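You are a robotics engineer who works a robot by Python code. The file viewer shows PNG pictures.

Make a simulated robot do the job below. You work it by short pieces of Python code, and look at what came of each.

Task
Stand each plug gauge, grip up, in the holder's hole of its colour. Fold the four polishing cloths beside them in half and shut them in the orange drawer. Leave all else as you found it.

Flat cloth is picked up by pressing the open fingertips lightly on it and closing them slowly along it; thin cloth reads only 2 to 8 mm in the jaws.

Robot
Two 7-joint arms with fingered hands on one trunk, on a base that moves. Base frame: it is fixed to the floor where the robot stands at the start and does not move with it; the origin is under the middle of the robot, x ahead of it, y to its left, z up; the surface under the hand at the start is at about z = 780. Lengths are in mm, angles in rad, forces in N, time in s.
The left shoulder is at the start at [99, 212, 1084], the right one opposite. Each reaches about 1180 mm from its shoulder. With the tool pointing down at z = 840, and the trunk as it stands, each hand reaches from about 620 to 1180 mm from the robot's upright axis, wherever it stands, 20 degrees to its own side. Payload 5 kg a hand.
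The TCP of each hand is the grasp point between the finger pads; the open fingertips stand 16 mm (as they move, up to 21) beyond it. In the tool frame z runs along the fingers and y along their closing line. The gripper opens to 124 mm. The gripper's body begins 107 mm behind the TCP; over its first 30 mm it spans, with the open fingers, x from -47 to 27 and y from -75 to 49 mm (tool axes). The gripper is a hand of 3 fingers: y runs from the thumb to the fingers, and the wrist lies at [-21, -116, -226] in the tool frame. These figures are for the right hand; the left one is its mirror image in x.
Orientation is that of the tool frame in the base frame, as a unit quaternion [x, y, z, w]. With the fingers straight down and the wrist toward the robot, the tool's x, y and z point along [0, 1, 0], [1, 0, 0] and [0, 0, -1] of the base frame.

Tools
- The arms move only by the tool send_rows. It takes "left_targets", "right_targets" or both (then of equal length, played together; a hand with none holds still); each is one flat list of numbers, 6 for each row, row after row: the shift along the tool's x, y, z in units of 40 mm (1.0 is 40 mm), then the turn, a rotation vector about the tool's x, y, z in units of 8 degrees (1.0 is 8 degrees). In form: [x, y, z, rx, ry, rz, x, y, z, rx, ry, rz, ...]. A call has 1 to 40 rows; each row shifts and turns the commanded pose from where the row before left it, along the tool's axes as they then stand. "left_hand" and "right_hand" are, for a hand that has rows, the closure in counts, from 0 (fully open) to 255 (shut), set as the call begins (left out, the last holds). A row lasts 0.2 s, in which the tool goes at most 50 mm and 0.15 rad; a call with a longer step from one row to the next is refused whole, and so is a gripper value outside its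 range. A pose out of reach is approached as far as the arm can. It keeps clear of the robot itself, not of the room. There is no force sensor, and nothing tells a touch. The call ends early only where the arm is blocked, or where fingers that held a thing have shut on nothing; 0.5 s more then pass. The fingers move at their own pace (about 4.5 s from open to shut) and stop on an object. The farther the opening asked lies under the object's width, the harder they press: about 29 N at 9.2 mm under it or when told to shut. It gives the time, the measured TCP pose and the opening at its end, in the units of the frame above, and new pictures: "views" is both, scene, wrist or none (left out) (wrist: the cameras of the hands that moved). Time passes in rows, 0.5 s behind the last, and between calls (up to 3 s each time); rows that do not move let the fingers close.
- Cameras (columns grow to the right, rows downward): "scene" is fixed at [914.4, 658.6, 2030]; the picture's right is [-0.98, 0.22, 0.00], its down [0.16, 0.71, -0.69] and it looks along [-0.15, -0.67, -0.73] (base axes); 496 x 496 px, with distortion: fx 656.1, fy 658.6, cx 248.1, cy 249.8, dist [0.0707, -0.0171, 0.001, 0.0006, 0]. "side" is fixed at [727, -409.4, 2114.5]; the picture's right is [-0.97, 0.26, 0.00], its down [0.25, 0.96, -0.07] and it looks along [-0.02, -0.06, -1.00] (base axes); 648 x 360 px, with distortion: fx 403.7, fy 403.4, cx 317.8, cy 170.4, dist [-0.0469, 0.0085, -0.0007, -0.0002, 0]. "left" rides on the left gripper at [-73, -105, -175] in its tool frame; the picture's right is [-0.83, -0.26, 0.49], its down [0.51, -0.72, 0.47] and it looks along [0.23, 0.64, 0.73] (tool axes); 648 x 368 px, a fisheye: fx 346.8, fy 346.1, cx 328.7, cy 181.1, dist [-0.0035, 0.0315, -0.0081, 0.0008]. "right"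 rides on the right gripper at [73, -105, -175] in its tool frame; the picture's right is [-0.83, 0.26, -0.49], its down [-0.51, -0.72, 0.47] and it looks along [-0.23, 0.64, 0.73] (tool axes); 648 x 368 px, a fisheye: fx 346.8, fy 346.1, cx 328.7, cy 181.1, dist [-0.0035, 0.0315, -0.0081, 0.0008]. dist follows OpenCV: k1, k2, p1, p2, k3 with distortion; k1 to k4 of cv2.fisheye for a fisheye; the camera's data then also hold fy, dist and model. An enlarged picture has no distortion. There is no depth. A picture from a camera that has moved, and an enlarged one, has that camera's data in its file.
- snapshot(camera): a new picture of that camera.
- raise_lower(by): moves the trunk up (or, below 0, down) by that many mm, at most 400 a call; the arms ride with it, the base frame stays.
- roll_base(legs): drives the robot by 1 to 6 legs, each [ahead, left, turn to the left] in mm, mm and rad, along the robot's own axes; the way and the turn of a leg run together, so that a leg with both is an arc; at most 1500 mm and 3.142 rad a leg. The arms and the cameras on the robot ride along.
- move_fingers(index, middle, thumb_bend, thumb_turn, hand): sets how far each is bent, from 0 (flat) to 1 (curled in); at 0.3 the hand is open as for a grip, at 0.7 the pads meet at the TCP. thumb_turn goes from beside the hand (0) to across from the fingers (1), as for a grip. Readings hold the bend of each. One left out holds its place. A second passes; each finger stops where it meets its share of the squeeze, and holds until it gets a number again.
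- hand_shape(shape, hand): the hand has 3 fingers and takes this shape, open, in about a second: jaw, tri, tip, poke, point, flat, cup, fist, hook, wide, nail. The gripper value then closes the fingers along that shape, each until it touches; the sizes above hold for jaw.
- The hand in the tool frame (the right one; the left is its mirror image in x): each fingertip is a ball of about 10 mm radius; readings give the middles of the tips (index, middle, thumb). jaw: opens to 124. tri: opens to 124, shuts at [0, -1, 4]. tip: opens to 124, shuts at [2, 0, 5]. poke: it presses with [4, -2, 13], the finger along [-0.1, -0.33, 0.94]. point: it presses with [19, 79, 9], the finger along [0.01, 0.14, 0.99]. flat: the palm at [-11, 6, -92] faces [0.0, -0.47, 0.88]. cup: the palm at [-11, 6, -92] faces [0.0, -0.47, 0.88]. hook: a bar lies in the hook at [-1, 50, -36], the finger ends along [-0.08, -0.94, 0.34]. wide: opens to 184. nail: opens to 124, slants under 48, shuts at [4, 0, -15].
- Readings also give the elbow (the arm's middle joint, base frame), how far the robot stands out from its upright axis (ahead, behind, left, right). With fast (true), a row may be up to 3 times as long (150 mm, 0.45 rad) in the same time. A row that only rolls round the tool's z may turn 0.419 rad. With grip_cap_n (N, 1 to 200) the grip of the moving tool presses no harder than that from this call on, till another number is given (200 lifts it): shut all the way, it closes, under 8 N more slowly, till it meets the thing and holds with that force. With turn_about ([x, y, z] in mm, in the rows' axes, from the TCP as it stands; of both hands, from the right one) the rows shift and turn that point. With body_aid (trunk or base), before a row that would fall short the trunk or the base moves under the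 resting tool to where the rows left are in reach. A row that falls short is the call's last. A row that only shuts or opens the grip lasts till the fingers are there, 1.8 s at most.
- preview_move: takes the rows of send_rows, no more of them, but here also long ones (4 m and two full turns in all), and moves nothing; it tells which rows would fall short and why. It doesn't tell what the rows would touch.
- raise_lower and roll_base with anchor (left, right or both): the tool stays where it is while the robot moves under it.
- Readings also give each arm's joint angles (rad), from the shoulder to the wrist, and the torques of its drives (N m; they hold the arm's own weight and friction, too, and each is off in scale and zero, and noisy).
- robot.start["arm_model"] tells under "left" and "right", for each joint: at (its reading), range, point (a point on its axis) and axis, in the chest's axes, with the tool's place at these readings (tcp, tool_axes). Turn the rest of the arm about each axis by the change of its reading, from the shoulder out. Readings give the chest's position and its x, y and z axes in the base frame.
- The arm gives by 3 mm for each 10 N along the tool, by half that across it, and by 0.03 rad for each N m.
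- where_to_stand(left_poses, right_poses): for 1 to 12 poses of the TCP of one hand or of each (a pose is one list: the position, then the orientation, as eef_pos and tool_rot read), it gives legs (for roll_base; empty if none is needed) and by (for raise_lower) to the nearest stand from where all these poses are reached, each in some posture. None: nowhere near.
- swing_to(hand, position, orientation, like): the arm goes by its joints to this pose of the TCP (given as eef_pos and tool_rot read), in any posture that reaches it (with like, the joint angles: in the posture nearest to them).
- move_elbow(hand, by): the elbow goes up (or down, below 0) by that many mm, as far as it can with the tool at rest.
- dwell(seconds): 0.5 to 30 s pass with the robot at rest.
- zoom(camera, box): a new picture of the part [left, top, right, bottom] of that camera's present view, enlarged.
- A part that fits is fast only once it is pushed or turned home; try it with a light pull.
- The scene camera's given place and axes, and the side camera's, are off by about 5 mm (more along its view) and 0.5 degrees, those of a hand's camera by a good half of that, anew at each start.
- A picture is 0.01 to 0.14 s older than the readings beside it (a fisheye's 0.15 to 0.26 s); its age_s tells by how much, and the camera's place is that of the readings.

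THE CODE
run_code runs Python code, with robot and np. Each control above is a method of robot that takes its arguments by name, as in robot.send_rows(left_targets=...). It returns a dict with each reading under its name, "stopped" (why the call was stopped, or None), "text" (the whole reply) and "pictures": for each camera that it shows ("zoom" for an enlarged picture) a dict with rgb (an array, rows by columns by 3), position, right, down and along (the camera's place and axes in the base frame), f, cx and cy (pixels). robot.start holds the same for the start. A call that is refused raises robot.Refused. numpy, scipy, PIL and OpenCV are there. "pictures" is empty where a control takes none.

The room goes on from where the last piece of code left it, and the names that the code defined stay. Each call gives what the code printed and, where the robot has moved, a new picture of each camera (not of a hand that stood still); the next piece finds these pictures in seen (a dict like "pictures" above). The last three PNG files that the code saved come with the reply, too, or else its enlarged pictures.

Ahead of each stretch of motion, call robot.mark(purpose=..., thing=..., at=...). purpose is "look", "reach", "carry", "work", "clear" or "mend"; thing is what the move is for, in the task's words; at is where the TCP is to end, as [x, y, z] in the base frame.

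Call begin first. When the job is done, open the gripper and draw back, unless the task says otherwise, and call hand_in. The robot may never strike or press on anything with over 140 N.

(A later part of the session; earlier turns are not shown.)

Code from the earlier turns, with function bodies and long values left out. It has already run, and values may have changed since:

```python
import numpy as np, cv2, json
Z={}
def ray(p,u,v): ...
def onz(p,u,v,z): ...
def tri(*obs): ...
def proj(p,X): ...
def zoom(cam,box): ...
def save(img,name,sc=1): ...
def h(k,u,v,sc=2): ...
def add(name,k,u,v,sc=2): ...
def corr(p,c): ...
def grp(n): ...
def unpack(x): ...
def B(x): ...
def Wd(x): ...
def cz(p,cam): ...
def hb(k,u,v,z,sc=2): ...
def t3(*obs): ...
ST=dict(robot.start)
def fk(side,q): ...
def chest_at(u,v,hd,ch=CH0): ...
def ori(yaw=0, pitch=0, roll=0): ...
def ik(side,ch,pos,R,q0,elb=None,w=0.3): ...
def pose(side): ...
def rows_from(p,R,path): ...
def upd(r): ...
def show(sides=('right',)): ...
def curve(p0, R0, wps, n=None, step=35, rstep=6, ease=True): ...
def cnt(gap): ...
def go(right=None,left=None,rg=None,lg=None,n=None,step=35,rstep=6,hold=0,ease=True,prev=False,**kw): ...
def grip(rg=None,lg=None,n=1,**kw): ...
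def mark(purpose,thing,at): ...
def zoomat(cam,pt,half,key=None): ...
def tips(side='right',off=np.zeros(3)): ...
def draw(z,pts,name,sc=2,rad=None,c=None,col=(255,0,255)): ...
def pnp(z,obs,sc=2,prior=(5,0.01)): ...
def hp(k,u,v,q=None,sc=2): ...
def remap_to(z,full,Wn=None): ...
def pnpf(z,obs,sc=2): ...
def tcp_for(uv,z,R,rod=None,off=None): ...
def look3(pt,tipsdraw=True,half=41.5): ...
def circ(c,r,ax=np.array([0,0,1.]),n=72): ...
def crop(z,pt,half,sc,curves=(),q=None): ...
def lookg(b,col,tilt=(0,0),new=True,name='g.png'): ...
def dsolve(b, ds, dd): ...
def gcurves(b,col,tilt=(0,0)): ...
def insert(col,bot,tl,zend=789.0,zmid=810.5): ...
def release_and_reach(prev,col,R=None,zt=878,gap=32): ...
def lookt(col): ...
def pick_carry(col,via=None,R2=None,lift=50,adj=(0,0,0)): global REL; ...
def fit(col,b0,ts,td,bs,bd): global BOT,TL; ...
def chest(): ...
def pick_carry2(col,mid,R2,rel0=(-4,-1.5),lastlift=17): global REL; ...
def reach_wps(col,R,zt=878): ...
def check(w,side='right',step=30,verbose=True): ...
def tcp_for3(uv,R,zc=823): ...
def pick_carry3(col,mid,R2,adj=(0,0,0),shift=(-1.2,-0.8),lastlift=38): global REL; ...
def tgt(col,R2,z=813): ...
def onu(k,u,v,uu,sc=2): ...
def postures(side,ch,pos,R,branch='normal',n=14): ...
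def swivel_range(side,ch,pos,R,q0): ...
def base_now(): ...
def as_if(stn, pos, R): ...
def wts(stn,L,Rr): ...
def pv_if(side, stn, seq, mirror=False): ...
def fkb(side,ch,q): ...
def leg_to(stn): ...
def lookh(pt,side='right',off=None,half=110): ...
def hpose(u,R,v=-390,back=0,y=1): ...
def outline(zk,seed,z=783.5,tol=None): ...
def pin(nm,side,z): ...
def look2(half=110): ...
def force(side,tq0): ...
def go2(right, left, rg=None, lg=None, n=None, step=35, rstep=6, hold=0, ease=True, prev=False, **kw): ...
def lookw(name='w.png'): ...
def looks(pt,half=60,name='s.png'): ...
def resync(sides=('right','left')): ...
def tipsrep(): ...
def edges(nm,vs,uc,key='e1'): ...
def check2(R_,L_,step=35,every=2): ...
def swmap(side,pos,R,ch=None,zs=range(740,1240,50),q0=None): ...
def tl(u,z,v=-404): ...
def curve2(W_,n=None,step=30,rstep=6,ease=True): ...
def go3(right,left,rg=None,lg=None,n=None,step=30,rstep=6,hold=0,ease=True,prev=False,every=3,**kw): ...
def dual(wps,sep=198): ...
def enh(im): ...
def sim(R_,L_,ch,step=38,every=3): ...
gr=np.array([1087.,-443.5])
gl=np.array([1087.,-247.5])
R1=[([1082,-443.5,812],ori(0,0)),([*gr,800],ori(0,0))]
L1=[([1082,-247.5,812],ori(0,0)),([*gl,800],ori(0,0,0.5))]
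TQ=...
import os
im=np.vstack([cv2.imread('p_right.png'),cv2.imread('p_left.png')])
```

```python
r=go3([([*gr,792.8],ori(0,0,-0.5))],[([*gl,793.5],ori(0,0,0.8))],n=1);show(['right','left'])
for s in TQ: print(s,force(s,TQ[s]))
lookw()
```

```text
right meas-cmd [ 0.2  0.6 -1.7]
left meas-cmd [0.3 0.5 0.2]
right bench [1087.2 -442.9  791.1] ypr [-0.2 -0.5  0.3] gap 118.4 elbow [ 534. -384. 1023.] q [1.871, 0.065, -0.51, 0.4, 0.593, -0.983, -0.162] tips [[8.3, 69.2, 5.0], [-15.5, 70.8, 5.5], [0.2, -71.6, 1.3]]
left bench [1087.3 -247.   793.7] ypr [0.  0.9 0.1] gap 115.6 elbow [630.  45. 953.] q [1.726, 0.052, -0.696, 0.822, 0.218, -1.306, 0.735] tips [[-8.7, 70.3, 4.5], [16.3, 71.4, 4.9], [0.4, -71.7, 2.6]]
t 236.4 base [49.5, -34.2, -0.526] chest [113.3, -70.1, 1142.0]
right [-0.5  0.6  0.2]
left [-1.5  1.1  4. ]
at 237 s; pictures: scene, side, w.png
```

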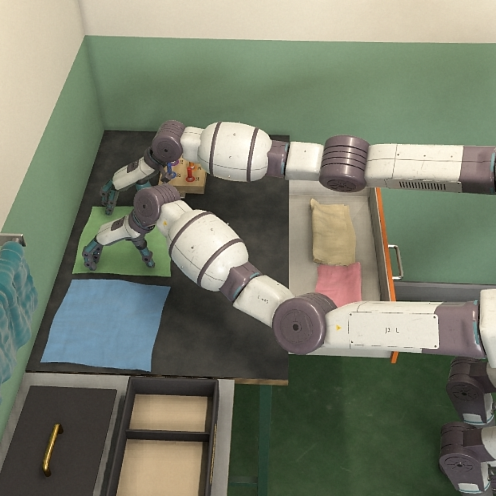

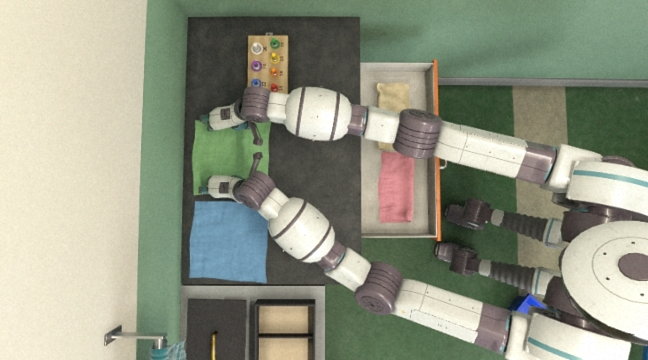

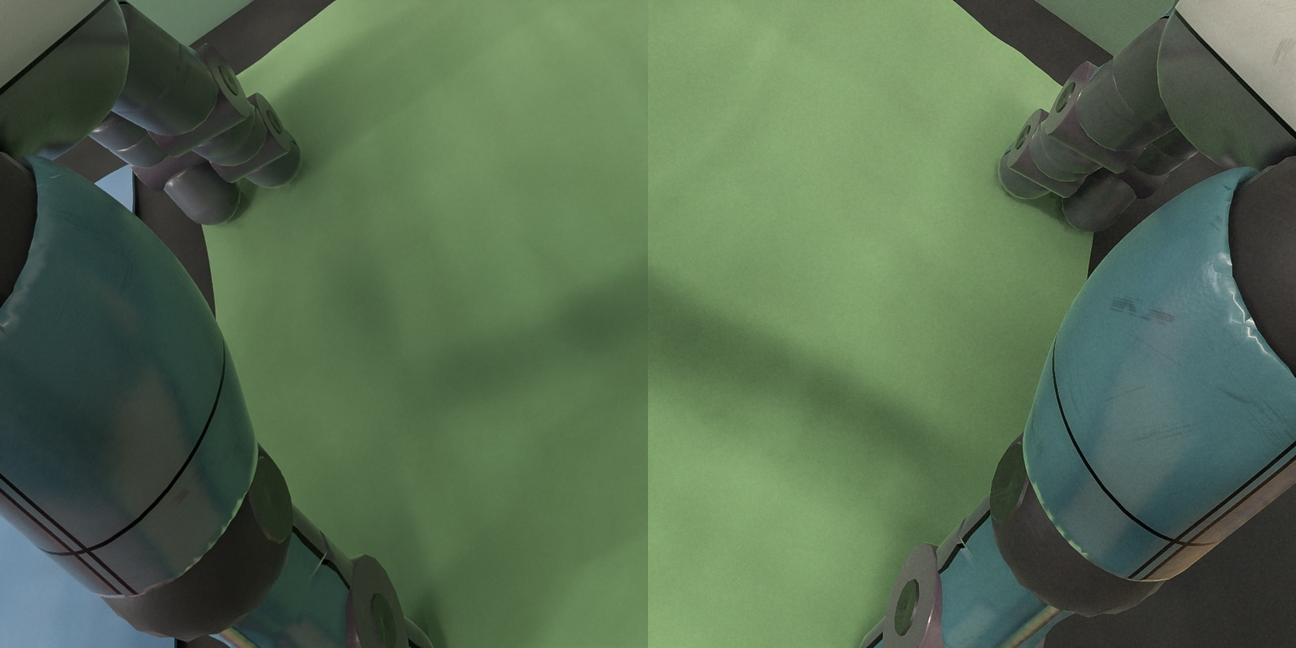

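```python
r=go3([([*gr,790.8],ori(0,0.2,-1.5))],[([*gl,793.3],ori(0,0.2,1.8))],n=1);show(['right','left'])
for s in TQ: print(s,force(s,TQ[s]))
lookw()
```

```text
right meas-cmd [ 0.8  0.2 -0.6]
left meas-cmd [ 0.1  0.1 -0.1]
right bench [1087.8 -443.3  790.2] ypr [-0.2 -1.6  0.4] gap 122.9 elbow [ 534. -384. 1019.] q [1.862, 0.066, -0.52, 0.417, 0.579, -0.983, -0.15] tips [[8.3, 69.2, 5.0], [-15.5, 70.8, 5.5], [0.2, -71.6, 1.3]]
left bench [1087.1 -247.4  793.2] ypr [0.1 1.9 0.5] gap 115.6 elbow [630.  43. 954.] q [1.73, 0.047, -0.707, 0.817, 0.204, -1.309, 0.738] tips [[-8.7, 70.3, 4.5], [14.7, 72.2, 4.8], [0.4, -71.7, 2.6]]
t 239.7 base [49.5, -34.2, -0.526] chest [113.2, -70.3, 1142.0]
right [-1.3  1.1  2.4]
left [-2.   2.1  3.2]
at 240 s; pictures: scene, side, w.png
```

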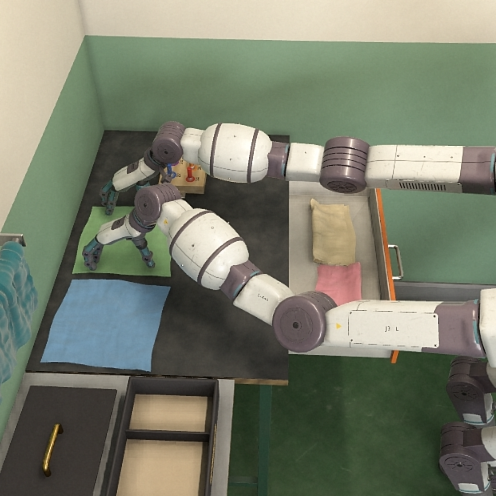

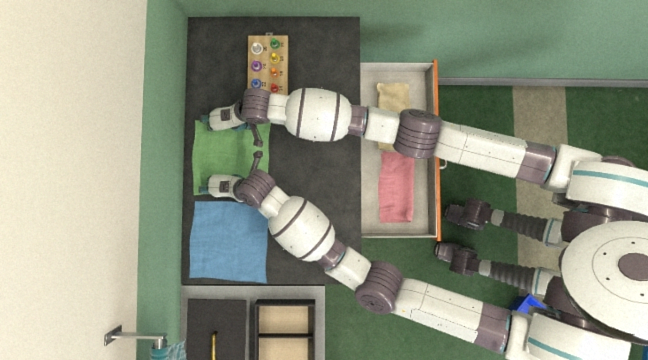

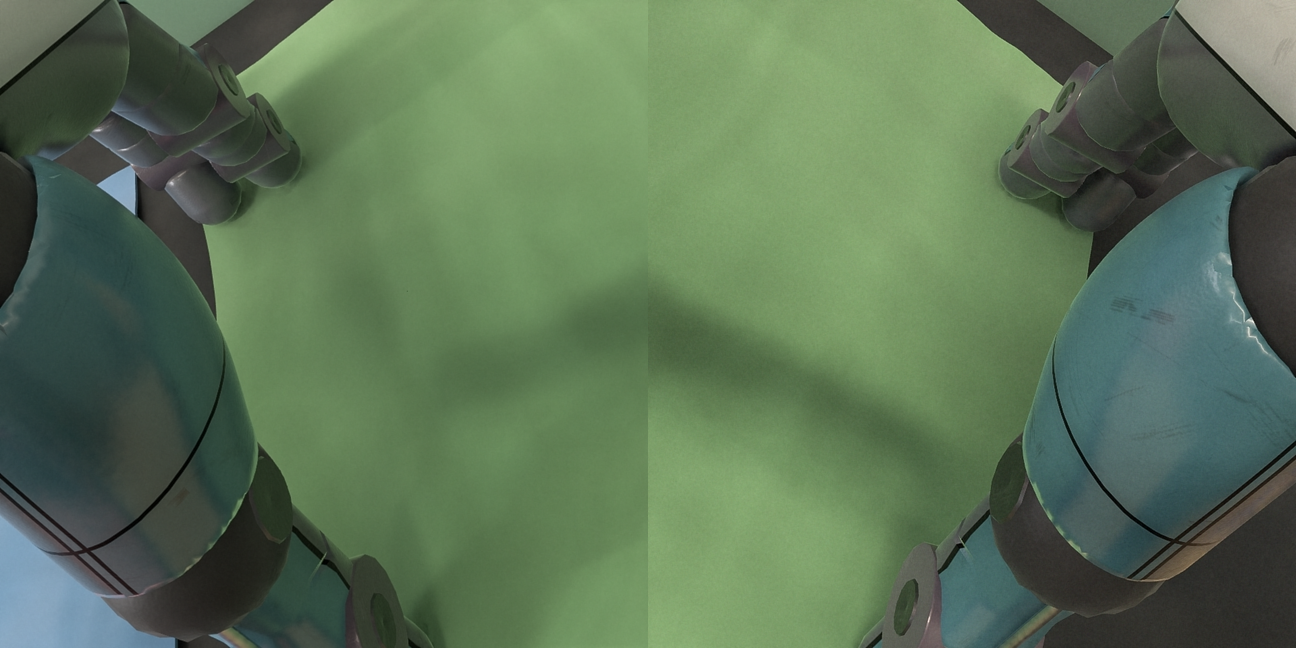

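```python
r=go3([([*gr,790.6],ori(0,0.2,-1.5))],[([*gl,793.1],ori(0,0.2,1.8))],rg=cnt(42),lg=cnt(42),n=1,hold=14);tipsrep()
lookw(); e=edges('green',[-465,-440,-410,-380,-350,-320,-290,-260,-230],1086);looks([1086,-345,790],60)
```

```text
right meas-cmd [0.5 0.2 0.4]
left meas-cmd [ 0.6 -0.2  0.7]
   right z 791.0 gap 20.2 [(14.6, 4.6), (17.1, 5.1), (-21.4, 2.2)]
   left z 793.8 gap 24.4 [(18.0, 4.2), (21.5, 5.1), (-22.3, 2.9)]
v, near, far, mid
[[-440.   999.5 1097.5 1048.5]
 [-410.  1014.5 1162.5 1088.5]
 [-380.  1006.5 1168.  1087.2]
 [-350.  1016.5 1170.5 1093.5]
 [-320.  1019.  1170.5 1094.8]
 [-290.  1029.  1167.5 1098.2]
 [-260.  1162.  1165.  1163.5]]
at 247 s; pictures: scene, right, left, side, w.png, e.png, s.png
```

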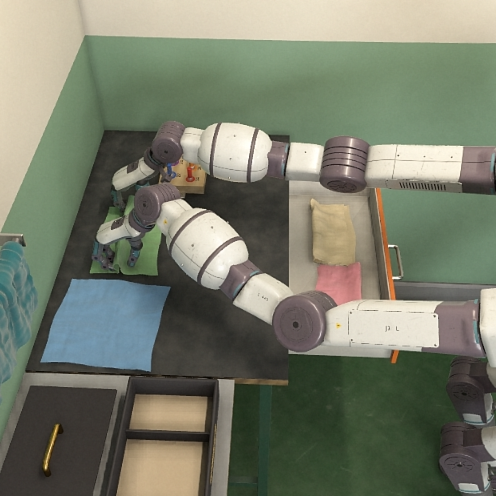

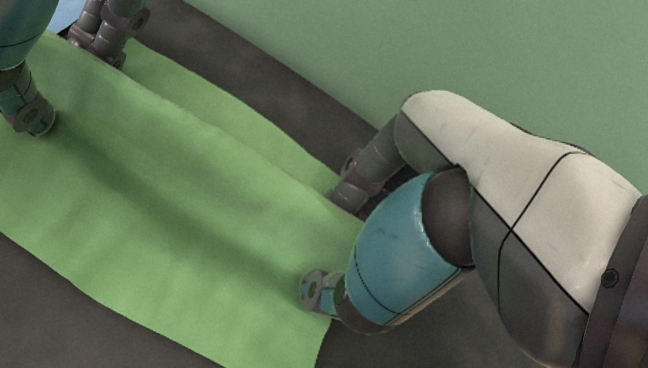

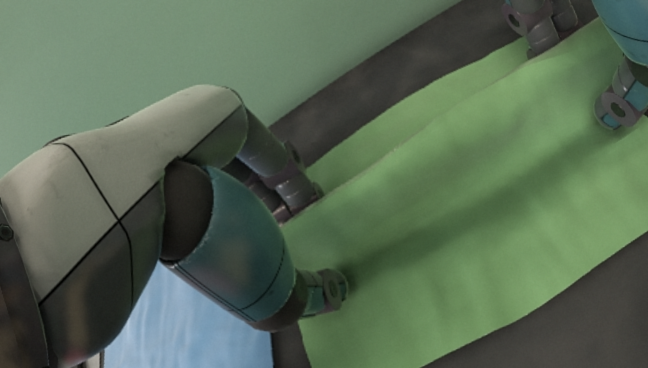

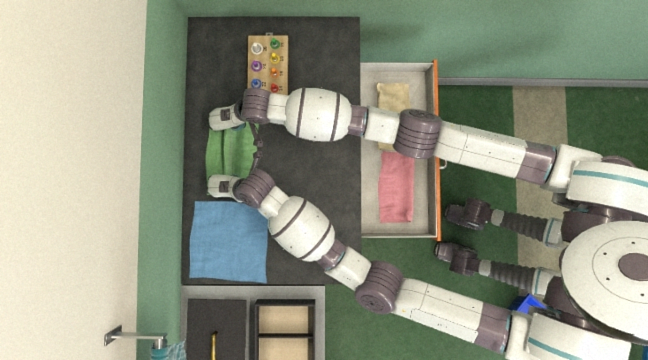

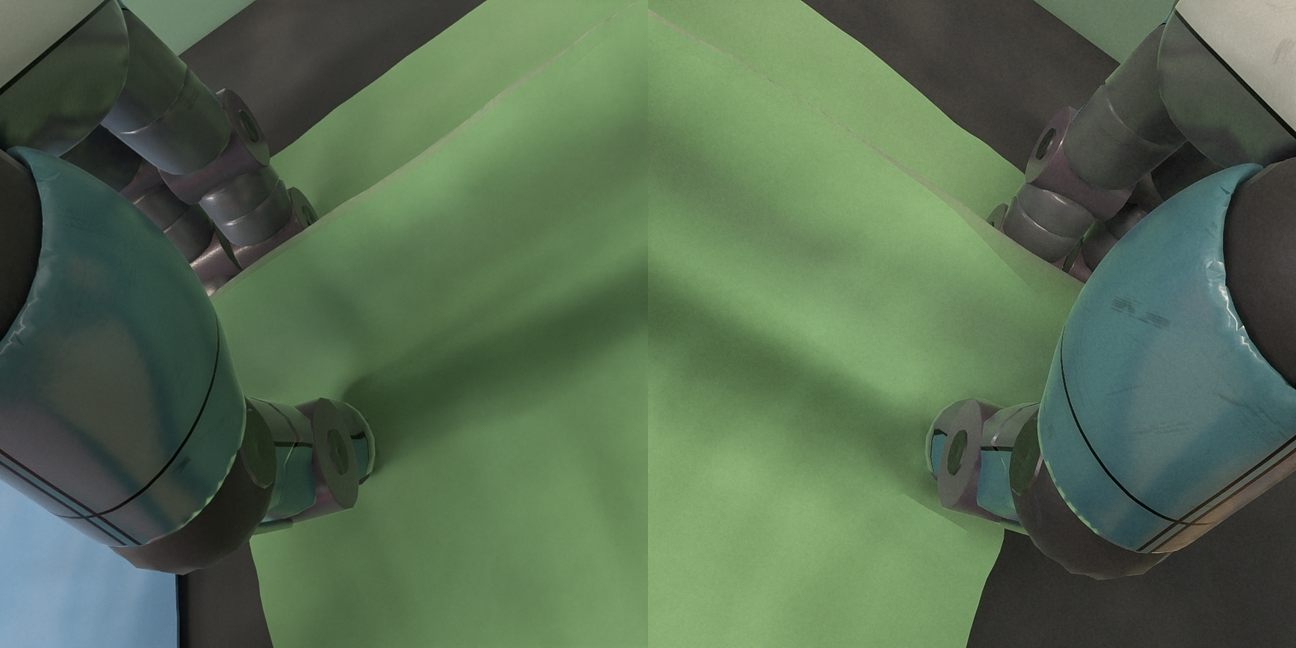

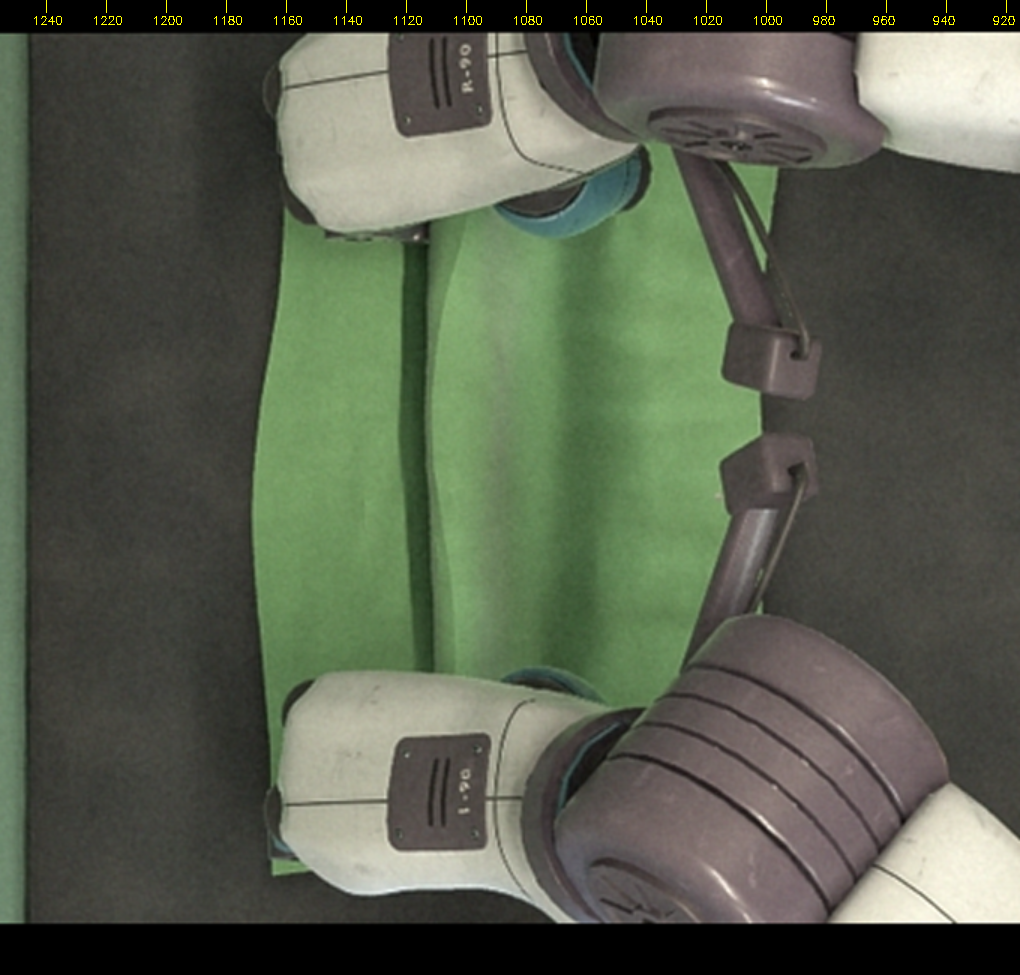

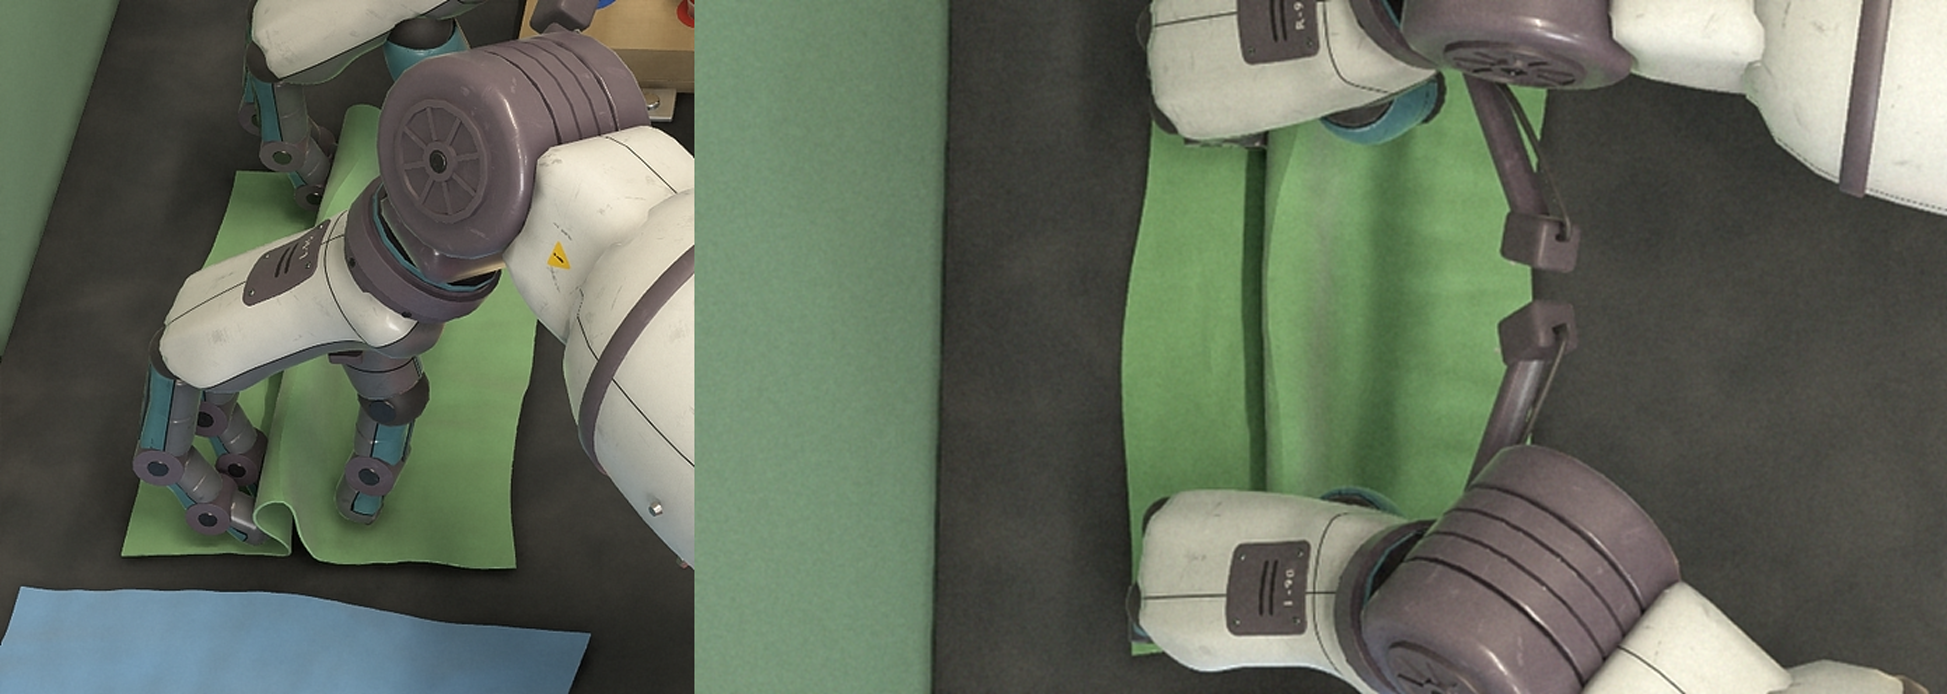

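```python
r=go3([([gr[0]-1,gr[1],793],ori(0,0.2,-0.5))],[([gl[0]-1,gl[1],795.3],ori(0,0.2,0.8))],rg=255,lg=255,n=2,hold=5);tipsrep();show(['right','left'])
lookw(); e=edges('green',[-465,-440,-410,-380,-350,-320,-290,-260,-230],1086);looks([1086,-345,790],60)
```

```text
right meas-cmd [ 1.   0.4 -1.2]
left meas-cmd [ 0.6  0.3 -0.7]
   right z 791.8 gap 1.0 [(5.5, 4.4), (4.4, 3.1), (-7.6, 0.5)]
   left z 794.6 gap 5.1 [(9.9, 4.6), (6.7, 1.5), (-6.6, 0.7)]
right bench [1087.  -443.1  791.8] ypr [-0.2 -0.8  0.3] gap 1.0 elbow [ 534. -385. 1020.] q [1.864, 0.068, -0.511, 0.414, 0.59, -0.988, -0.157] tips [[14.5, 5.5, 4.4], [-15.4, 4.4, 3.1], [1.4, -7.6, 0.5]]
left bench [1086.6 -247.2  794.6] ypr [0.  1.1 0.3] gap 5.1 elbow [630.  46. 953.] q [1.726, 0.052, -0.696, 0.827, 0.215, -1.309, 0.735] tips [[-11.1, 9.9, 4.6], [15.0, 6.7, 1.5], [-2.5, -6.6, 0.7]]
t 249.0 base [49.5, -34.2, -0.526] chest [113.5, -70.1, 1142.0]
v, near, far, mid
[[-440.  1024.5 1096.5 1060.5]
 [-410.  1013.5 1150.  1081.8]
 [-380.  1008.5 1157.  1082.8]
 [-350.  1016.  1160.5 1088.2]
 [-320.  1017.  1161.  1089. ]
 [-290.  1027.  1159.  1093. ]]
at 249 s; pictures: scene, right, left, side, w.png, e.png, s.png
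```

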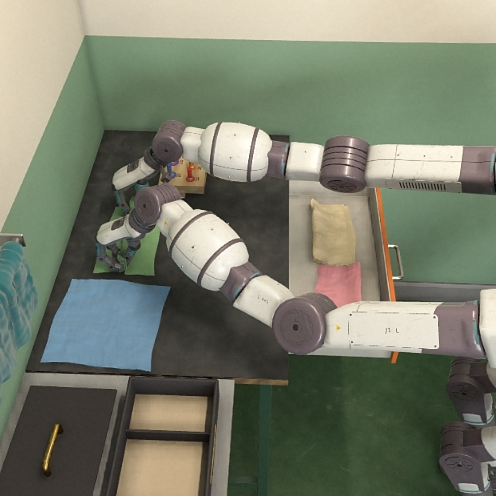

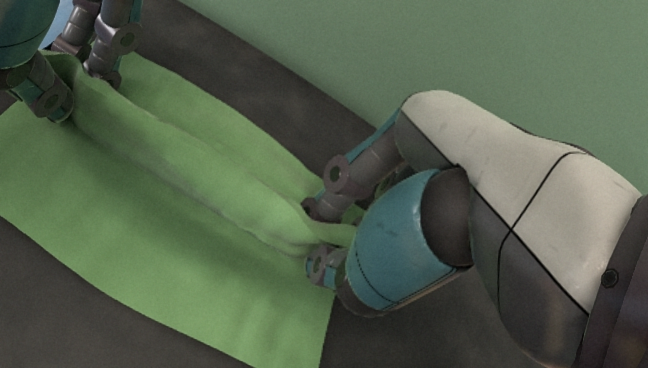

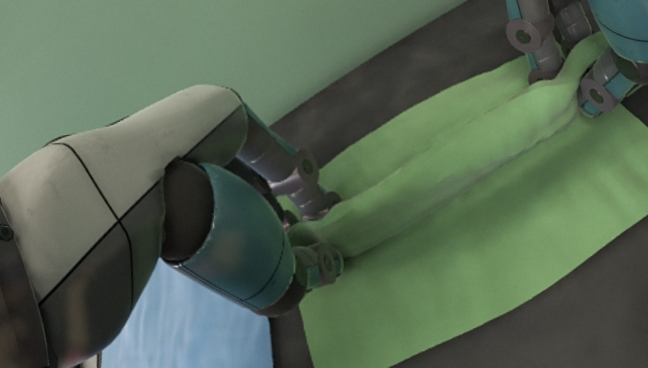

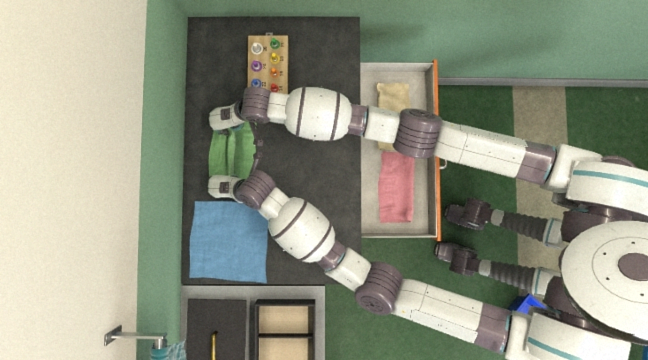

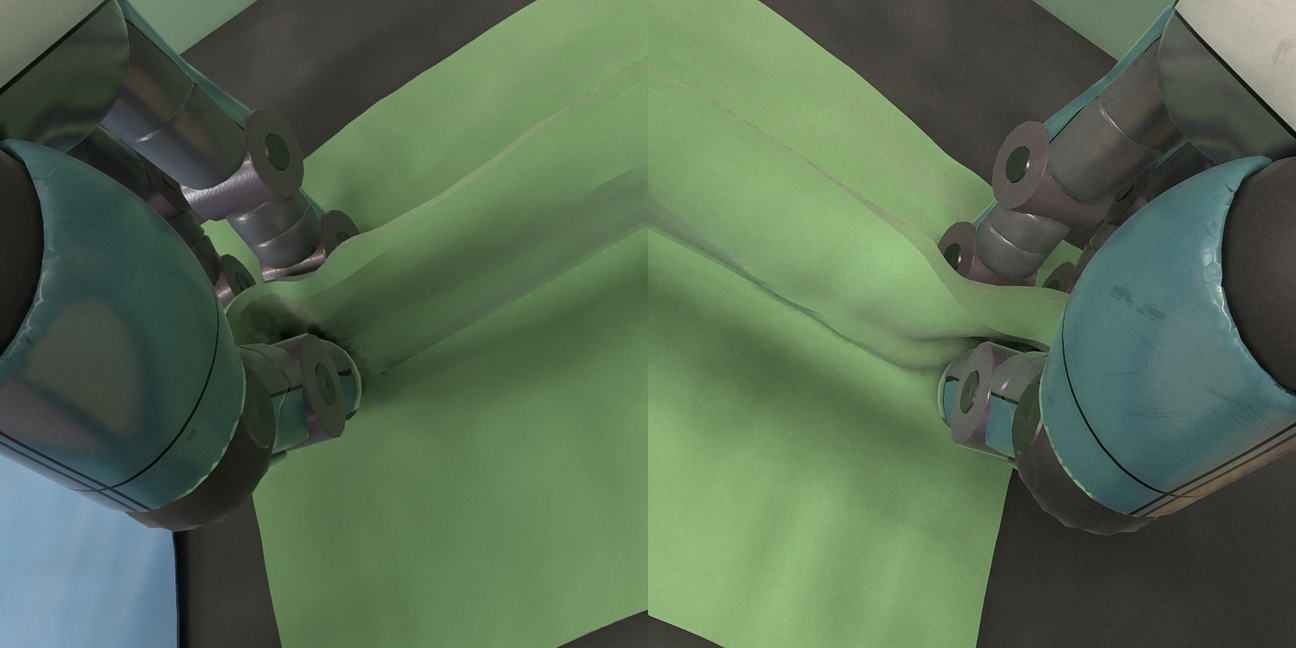

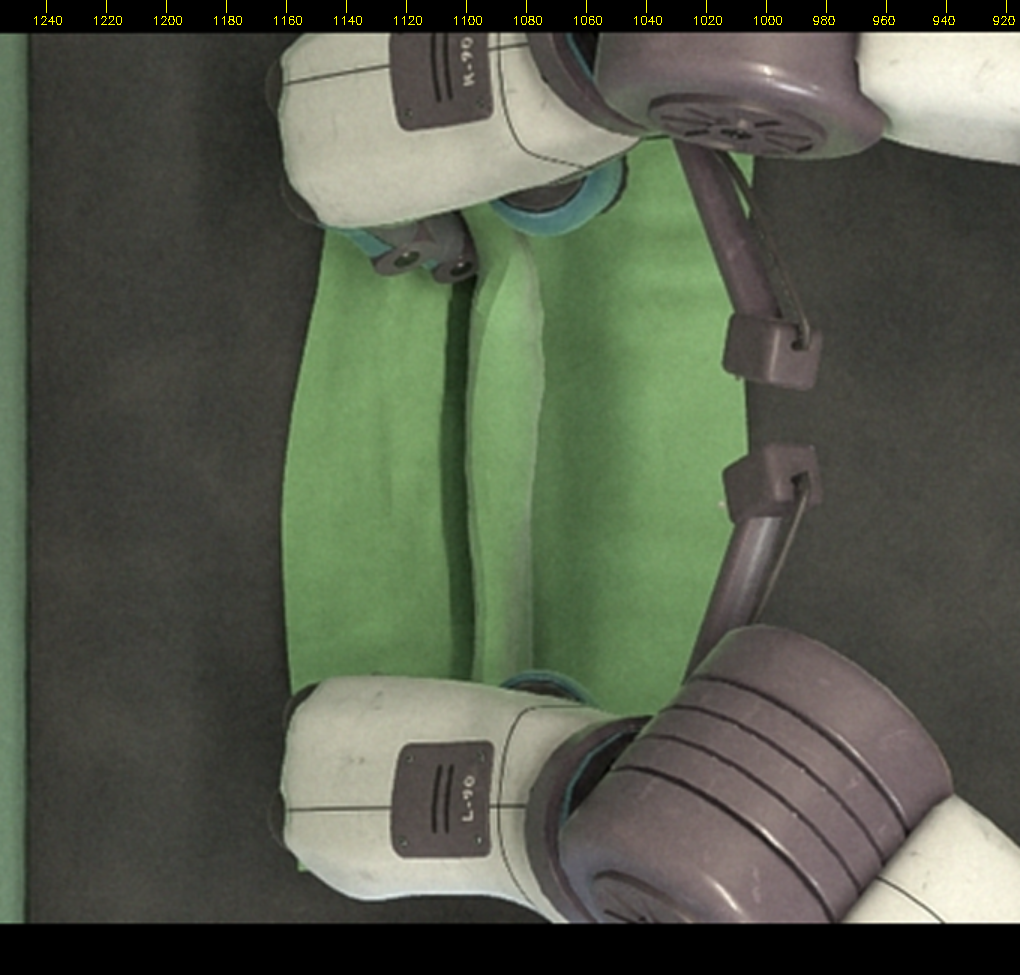

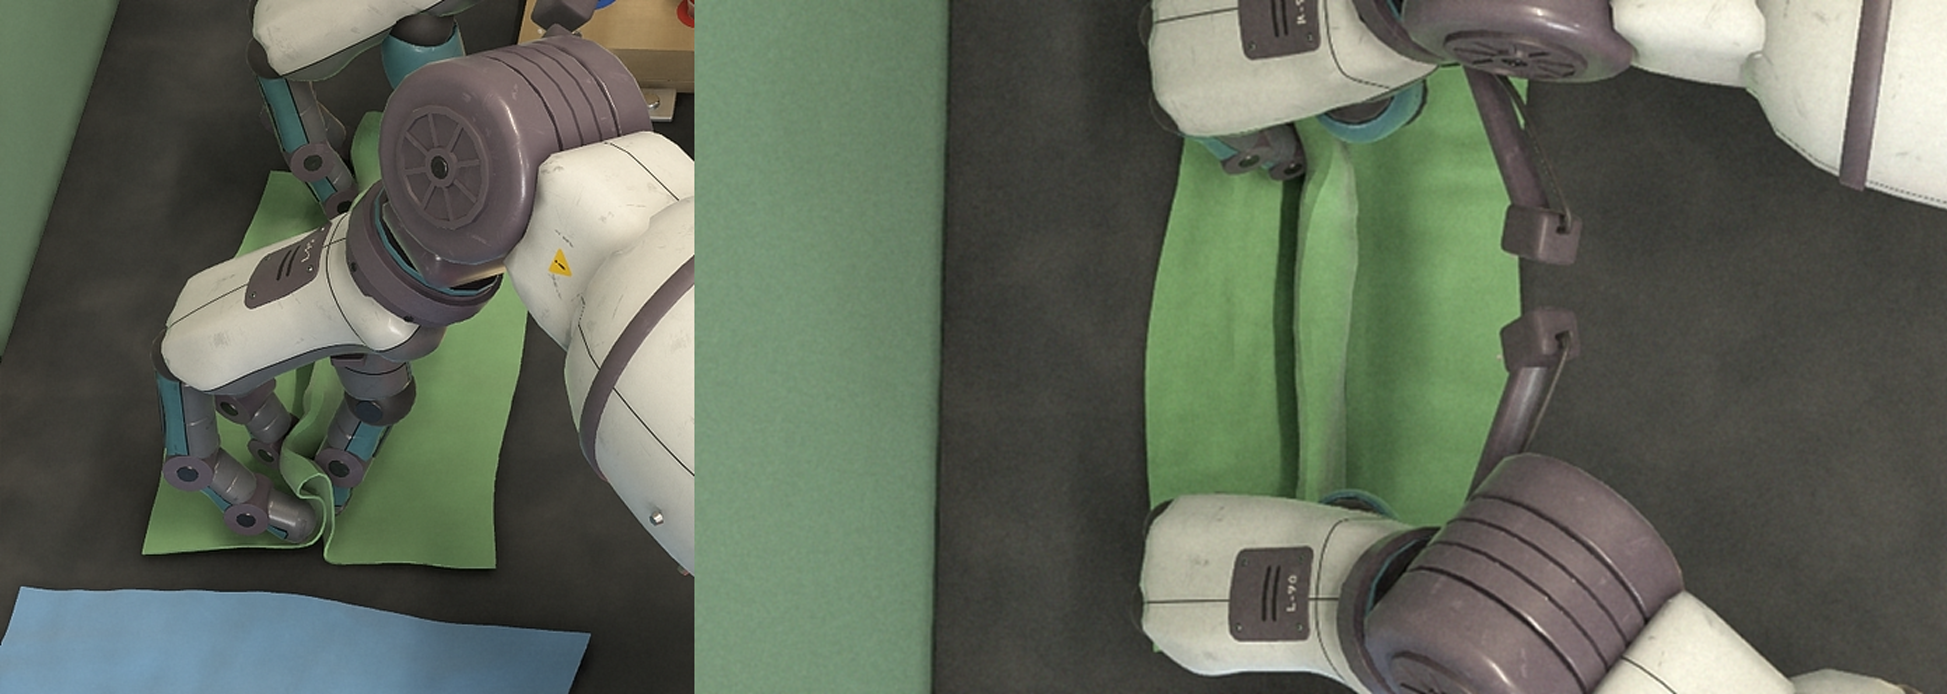

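```python
Wc=[(1082,-345.5,850,0,0),(1050,-346,900,0,0),(900,-365,903,0,-4),(760,-440,900,0,-9),(650,-495,890,0,-14),(610,-502,840,0,-16),(604,-502,790,2,-16)]
Wl=[(572,-502,772,5,-16),(540,-502,745,8,-16),(518,-502,716,10,-14),(511,-502,703,10,-12)]
go3(*dual(Wc+Wl,195),step=34,prev=True,every=3)
```

```text
30 every row is in reach
r 0 [1086. -443.  803.] [ 1.87  0.08 -0.51  0.44  0.59 -1.02 -0.15] 0.0 [ 533. -389. 1021.]
r 3 [1082. -443.  851.] [ 1.88  0.1  -0.51  0.54  0.59 -1.11 -0.12] 0.0 [ 530. -401. 1027.]
r 6 [1035. -444.  901.] [ 1.78  0.21 -0.5   0.9   0.59 -1.32 -0.  ] 0.0 [ 500. -444.  984.]
r 9 [ 934. -456.  903.] [ 1.59  0.36 -0.45  1.34  0.62 -1.5   0.1 ] 0.0 [ 431. -501.  913.]
r 12 [ 842. -487.  902.] [ 1.45  0.5  -0.37  1.61  0.69 -1.59  0.14] 0.0 [ 363. -547.  877.]
r 15 [ 757. -539.  900.] [ 1.31  0.64 -0.25  1.78  0.79 -1.62  0.12] 0.0 [ 287. -589.  860.]
r 18 [ 667. -587.  893.] [ 1.12  0.77 -0.08  1.92  0.91 -1.62  0.09] 0.0 [ 199. -620.  851.]
r 21 [ 608. -599.  829.] [ 0.86  0.8   0.07  2.01  0.92 -1.52  0.04] 0.0 [ 115. -611.  820.]
r 24 [ 563. -600.  765.] [ 0.58  0.74  0.23  2.09  0.89 -1.34 -0.05] 0.0 [  30. -571.  782.]
r 27 [ 522. -599.  723.] [ 0.39  0.67  0.35  2.12  0.9  -1.2  -0.16] 0.0 [ -31. -530.  763.]
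r 29 [ 511. -600.  703.] [ 0.35  0.64  0.36  2.12  0.9  -1.16 -0.19] 0.0 [ -47. -517.  758.]
l 0 [1086. -248.  805.] [ 1.73  0.06 -0.69  0.85  0.22 -1.33  0.73] 0.0 [631.  47. 955.]
l 3 [1082. -248.  851.] [ 1.76  0.07 -0.67  0.9   0.24 -1.4   0.72] 0.0 [638.  51. 969.]
l 6 [1035. -249.  901.] [ 1.73  0.1  -0.66  1.13  0.25 -1.57  0.76] 0.0 [637.  71. 955.]
l 9 [ 934. -261.  903.] [ 1.6   0.14 -0.67  1.47  0.24 -1.75  0.87] 0.0 [614.  93. 899.]
l 12 [ 842. -292.  902.] [ 1.51  0.11 -0.69  1.69  0.2  -1.87  0.99] 0.0 [590.  84. 863.]
l 15 [ 757. -344.  900.] [ 1.46  0.02 -0.76  1.8   0.14 -1.95  1.1 ] 0.0 [564.  48. 839.]
l 18 [ 667. -392.  893.] [ 1.49  0.02 -0.95  1.89  0.22 -1.99  1.37] 0.0 [569.  39. 849.]
l 21 [ 608. -404.  829.] [ 1.41  0.05 -1.09  1.96  0.16 -1.93  1.53] 0.0 [547.  57. 816.]
l 24 [ 563. -404.  765.] [ 1.33  0.06 -1.25  1.99 -0.02 -1.9   1.63] 0.0 [519.  69. 785.]
l 27 [ 522. -404.  723.] [ 1.29  0.04 -1.38  1.98 -0.15 -1.93  1.69] 0.0 [499.  65. 768.]
l 29 [ 511. -404.  703.] [ 1.28  0.03 -1.41  1.95 -0.17 -1.95  1.69] 0.0 [492.  59. 764.]
at 249 s; pictures: scene, side
```

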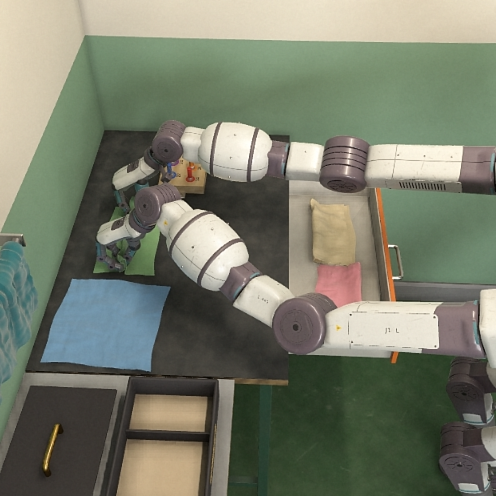

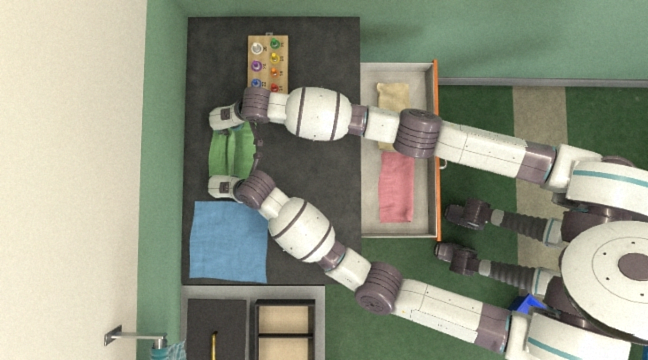

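```python
mark('carry','green polishing cloth',[511,-600,703])
r=go3(*dual([(1084,-345.5,830,0,0.5),(1070,-345.5,885,0,0)],195.5),step=22);tipsrep()
r=upd(robot.move_elbow(hand='left',by=140));show(['right','left'])
Wc=[(1030,-347,900,0,0),(900,-365,903,0,-4),(760,-440,900,0,-9),(650,-495,890,0,-14),(610,-502,840,0,-16),(604,-502,790,2,-16)]
go3(*dual(Wc+Wl,195),step=34,prev=True,every=3)
lookw()
```

```text
right meas-cmd [ 0.6  1.2 -2.5]
left meas-cmd [ 0.4 -0.4 -1.2]
   right z 882.5 gap 0.0 [(3.8, 3.6), (3.9, 2.9), (-7.4, 0.6)]
   left z 883.8 gap 0.0 [(10.2, 6.1), (3.9, 3.1), (-7.1, 2.0)]
right bench [1070.6 -442.5  882.3] ypr [-0.2 -0.2  0.3] gap 0.0 elbow [ 522. -415. 1017.] q [1.855, 0.133, -0.497, 0.67, 0.574, -1.197, -0.068] tips [[18.0, 3.8, 3.6], [-14.9, 3.9, 2.9], [3.0, -7.4, 0.6]]
left bench [1071.1 -248.3  883.6] ypr [ 0.   0.3 -0. ] gap 0.0 elbow [ 677.  116. 1110.] q [2.115, 0.248, -1.524, 0.955, 0.953, -1.232, 1.07] tips [[-7.6, 10.2, 6.1], [16.0, 3.9, 3.1], [-1.8, -7.1, 2.0]]
t 253.3 base [49.5, -34.2, -0.526] chest [113.8, -70.3, 1142.4]
26 every row is in reach
r 0 [1061. -443.  890.] [ 1.83  0.15 -0.49  0.74  0.58 -1.24 -0.05] 0.0 [ 517. -423. 1008.]
r 3 [1009. -446.  901.] [ 1.72  0.24 -0.48  1.04  0.58 -1.38  0.03] 0.0 [ 483. -459.  960.]
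r 6 [ 922. -458.  903.] [ 1.57  0.37 -0.43  1.38  0.62 -1.52  0.1 ] 0.0 [ 424. -504.  905.]
r 9 [ 831. -494.  902.] [ 1.43  0.51 -0.35  1.64  0.7  -1.6   0.13] 0.0 [ 355. -550.  872.]
r 12 [ 744. -546.  899.] [ 1.28  0.65 -0.22  1.8   0.8  -1.64  0.11] 0.0 [ 277. -591.  855.]
r 15 [ 655. -591.  891.] [ 1.09  0.77 -0.04  1.94  0.91 -1.63  0.08] 0.0 [ 189. -619.  845.]
r 18 [ 607. -599.  810.] [ 0.82  0.77  0.09  2.01  0.89 -1.49  0.01] 0.0 [ 107. -599.  806.]
r 21 [ 549. -600.  754.] [ 0.52  0.7   0.29  2.11  0.89 -1.31 -0.09] 0.0 [  13. -554.  770.]
r 24 [ 516. -600.  712.] [ 0.37  0.63  0.37  2.12  0.9  -1.19 -0.19] 0.0 [ -37. -516.  755.]
r 25 [ 511. -600.  703.] [ 0.35  0.62  0.37  2.12  0.9  -1.18 -0.21] 0.0 [ -44. -511.  753.]
l 0 [1061. -248.  890.] [ 2.12  0.27 -1.52  1.01  0.95 -1.25  1.1 ] 0.0 [ 678.  127. 1113.]
l 3 [1009. -251.  901.] [ 2.13  0.34 -1.52  1.22  0.93 -1.33  1.22] 0.0 [ 680.  161. 1117.]
l 6 [ 922. -263.  903.] [ 2.12  0.41 -1.52  1.51  0.9  -1.43  1.41] 0.0 [ 678.  195. 1113.]
l 9 [ 831. -299.  902.] [ 2.1   0.4  -1.51  1.7   0.87 -1.52  1.61] 0.0 [ 678.  189. 1105.]
l 12 [ 744. -351.  899.] [ 2.08  0.31 -1.5   1.82  0.84 -1.6   1.79] 0.0 [ 678.  148. 1095.]
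l 15 [ 655. -396.  891.] [ 2.04  0.21 -1.51  1.91  0.79 -1.68  1.98] 0.0 [ 673.   99. 1077.]
l 18 [ 607. -404.  810.] [ 1.94  0.18 -1.62  1.96  0.63 -1.67  2.11] 0.0 [ 662.   84. 1025.]
l 21 [ 549. -404.  754.] [ 1.87  0.09 -1.75  2.    0.46 -1.79  2.26] 0.0 [643.  46. 987.]
l 24 [ 516. -404.  712.] [ 1.82  0.01 -1.83  1.96  0.4  -1.87  2.31] 0.0 [625.  15. 963.]
l 25 [ 511. -404.  703.] [ 1.82 -0.   -1.84  1.95  0.41 -1.88  2.3 ] 0.0 [621.   9. 959.]
at 253 s; pictures: scene, right, left, side, w.png
```

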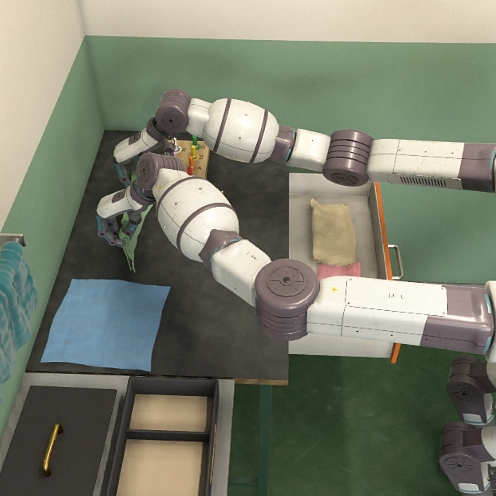

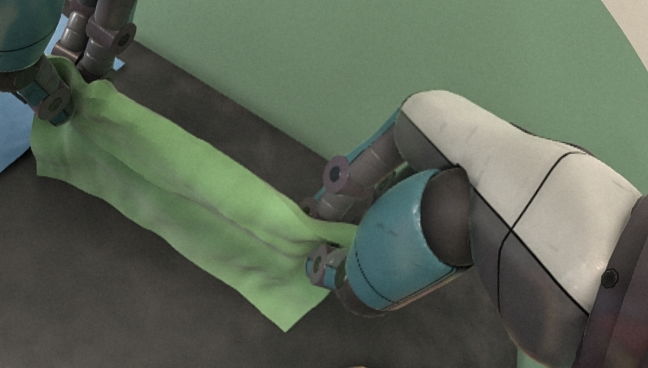

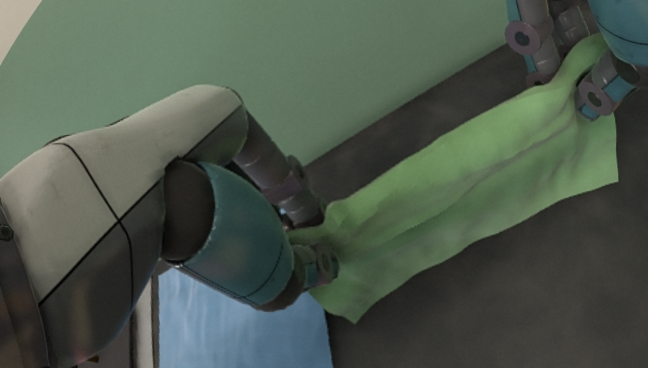

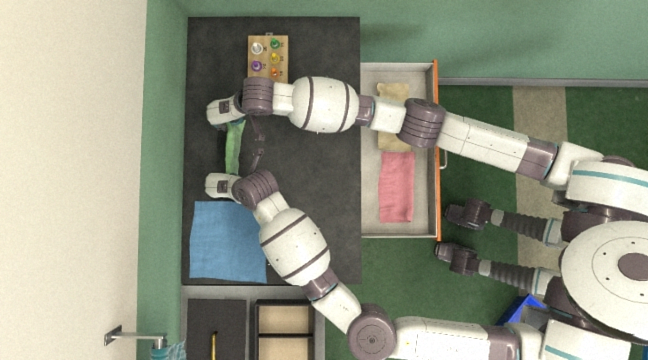

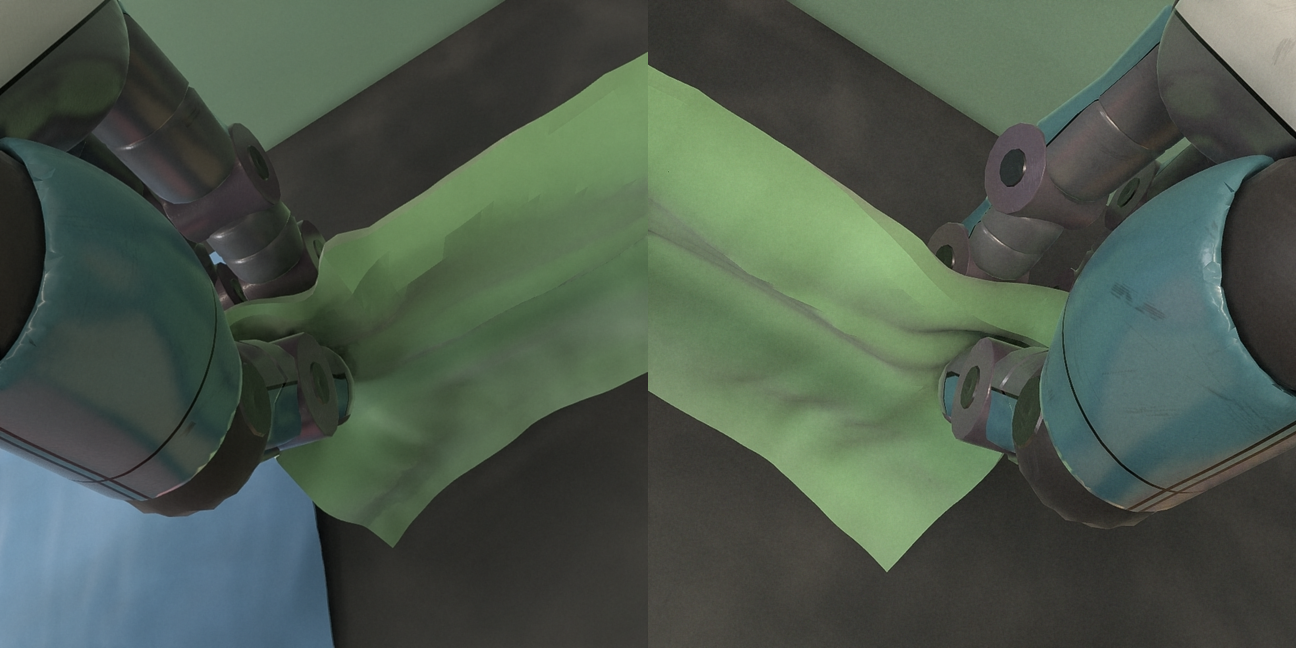

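```python
Wc=[(1030,-347,895,0,0),(900,-362,897,0,-3),(760,-435,895,0,-7),(655,-492,888,0,-10),(612,-502,840,0,-12),(606,-502,786,2,-12)]
r=go3(*dual(Wc,194),step=36);tipsrep();show(['right','left'])
a=zoom('right',[40,60,360,330]);a['cam']='right';Z['ya']=a
b=zoom('left',[290,70,610,368]);b['cam']='left';Z['yb']=b;save(np.hstack([b['rgb'],a['rgb']]),'b.png',1.5)
looks([580,-510,720],62)
```

```text
right meas-cmd [ 0.5  0.9 -3. ]
left meas-cmd [-0.2  1.2 -1.4]
   right z 783.0 gap 0.0 [(3.8, 3.6), (3.9, 2.9), (-6.9, 1.3)]
   left z 784.6 gap 0.0 [(8.2, 5.9), (3.9, 3.1), (-7.1, 2.0)]
right bench [ 606.5 -598.1  783. ] ypr [-0.2 -0.1  2.2] gap 0.0 elbow [  83. -605.  812.] q [0.759, 0.805, 0.063, 2.004, 0.894, -1.386, 0.035] tips [[18.0, 3.8, 3.6], [-14.9, 3.9, 2.9], [2.5, -6.9, 1.3]]
left bench [ 605.8 -403.8  784.6] ypr [ -0.2 -11.6   1.4] gap 0.0 elbow [ 659.   69. 1027.] q [1.948, 0.141, -1.665, 1.913, 0.649, -1.686, 2.098] tips [[-7.4, 8.2, 5.9], [16.0, 3.9, 3.1], [-1.8, -7.1, 2.0]]
t 257.9 base [49.5, -34.2, -0.526] chest [113.6, -70.2, 1142.5]
at 259 s; pictures: scene, right, left, side, b.png, s.png
```

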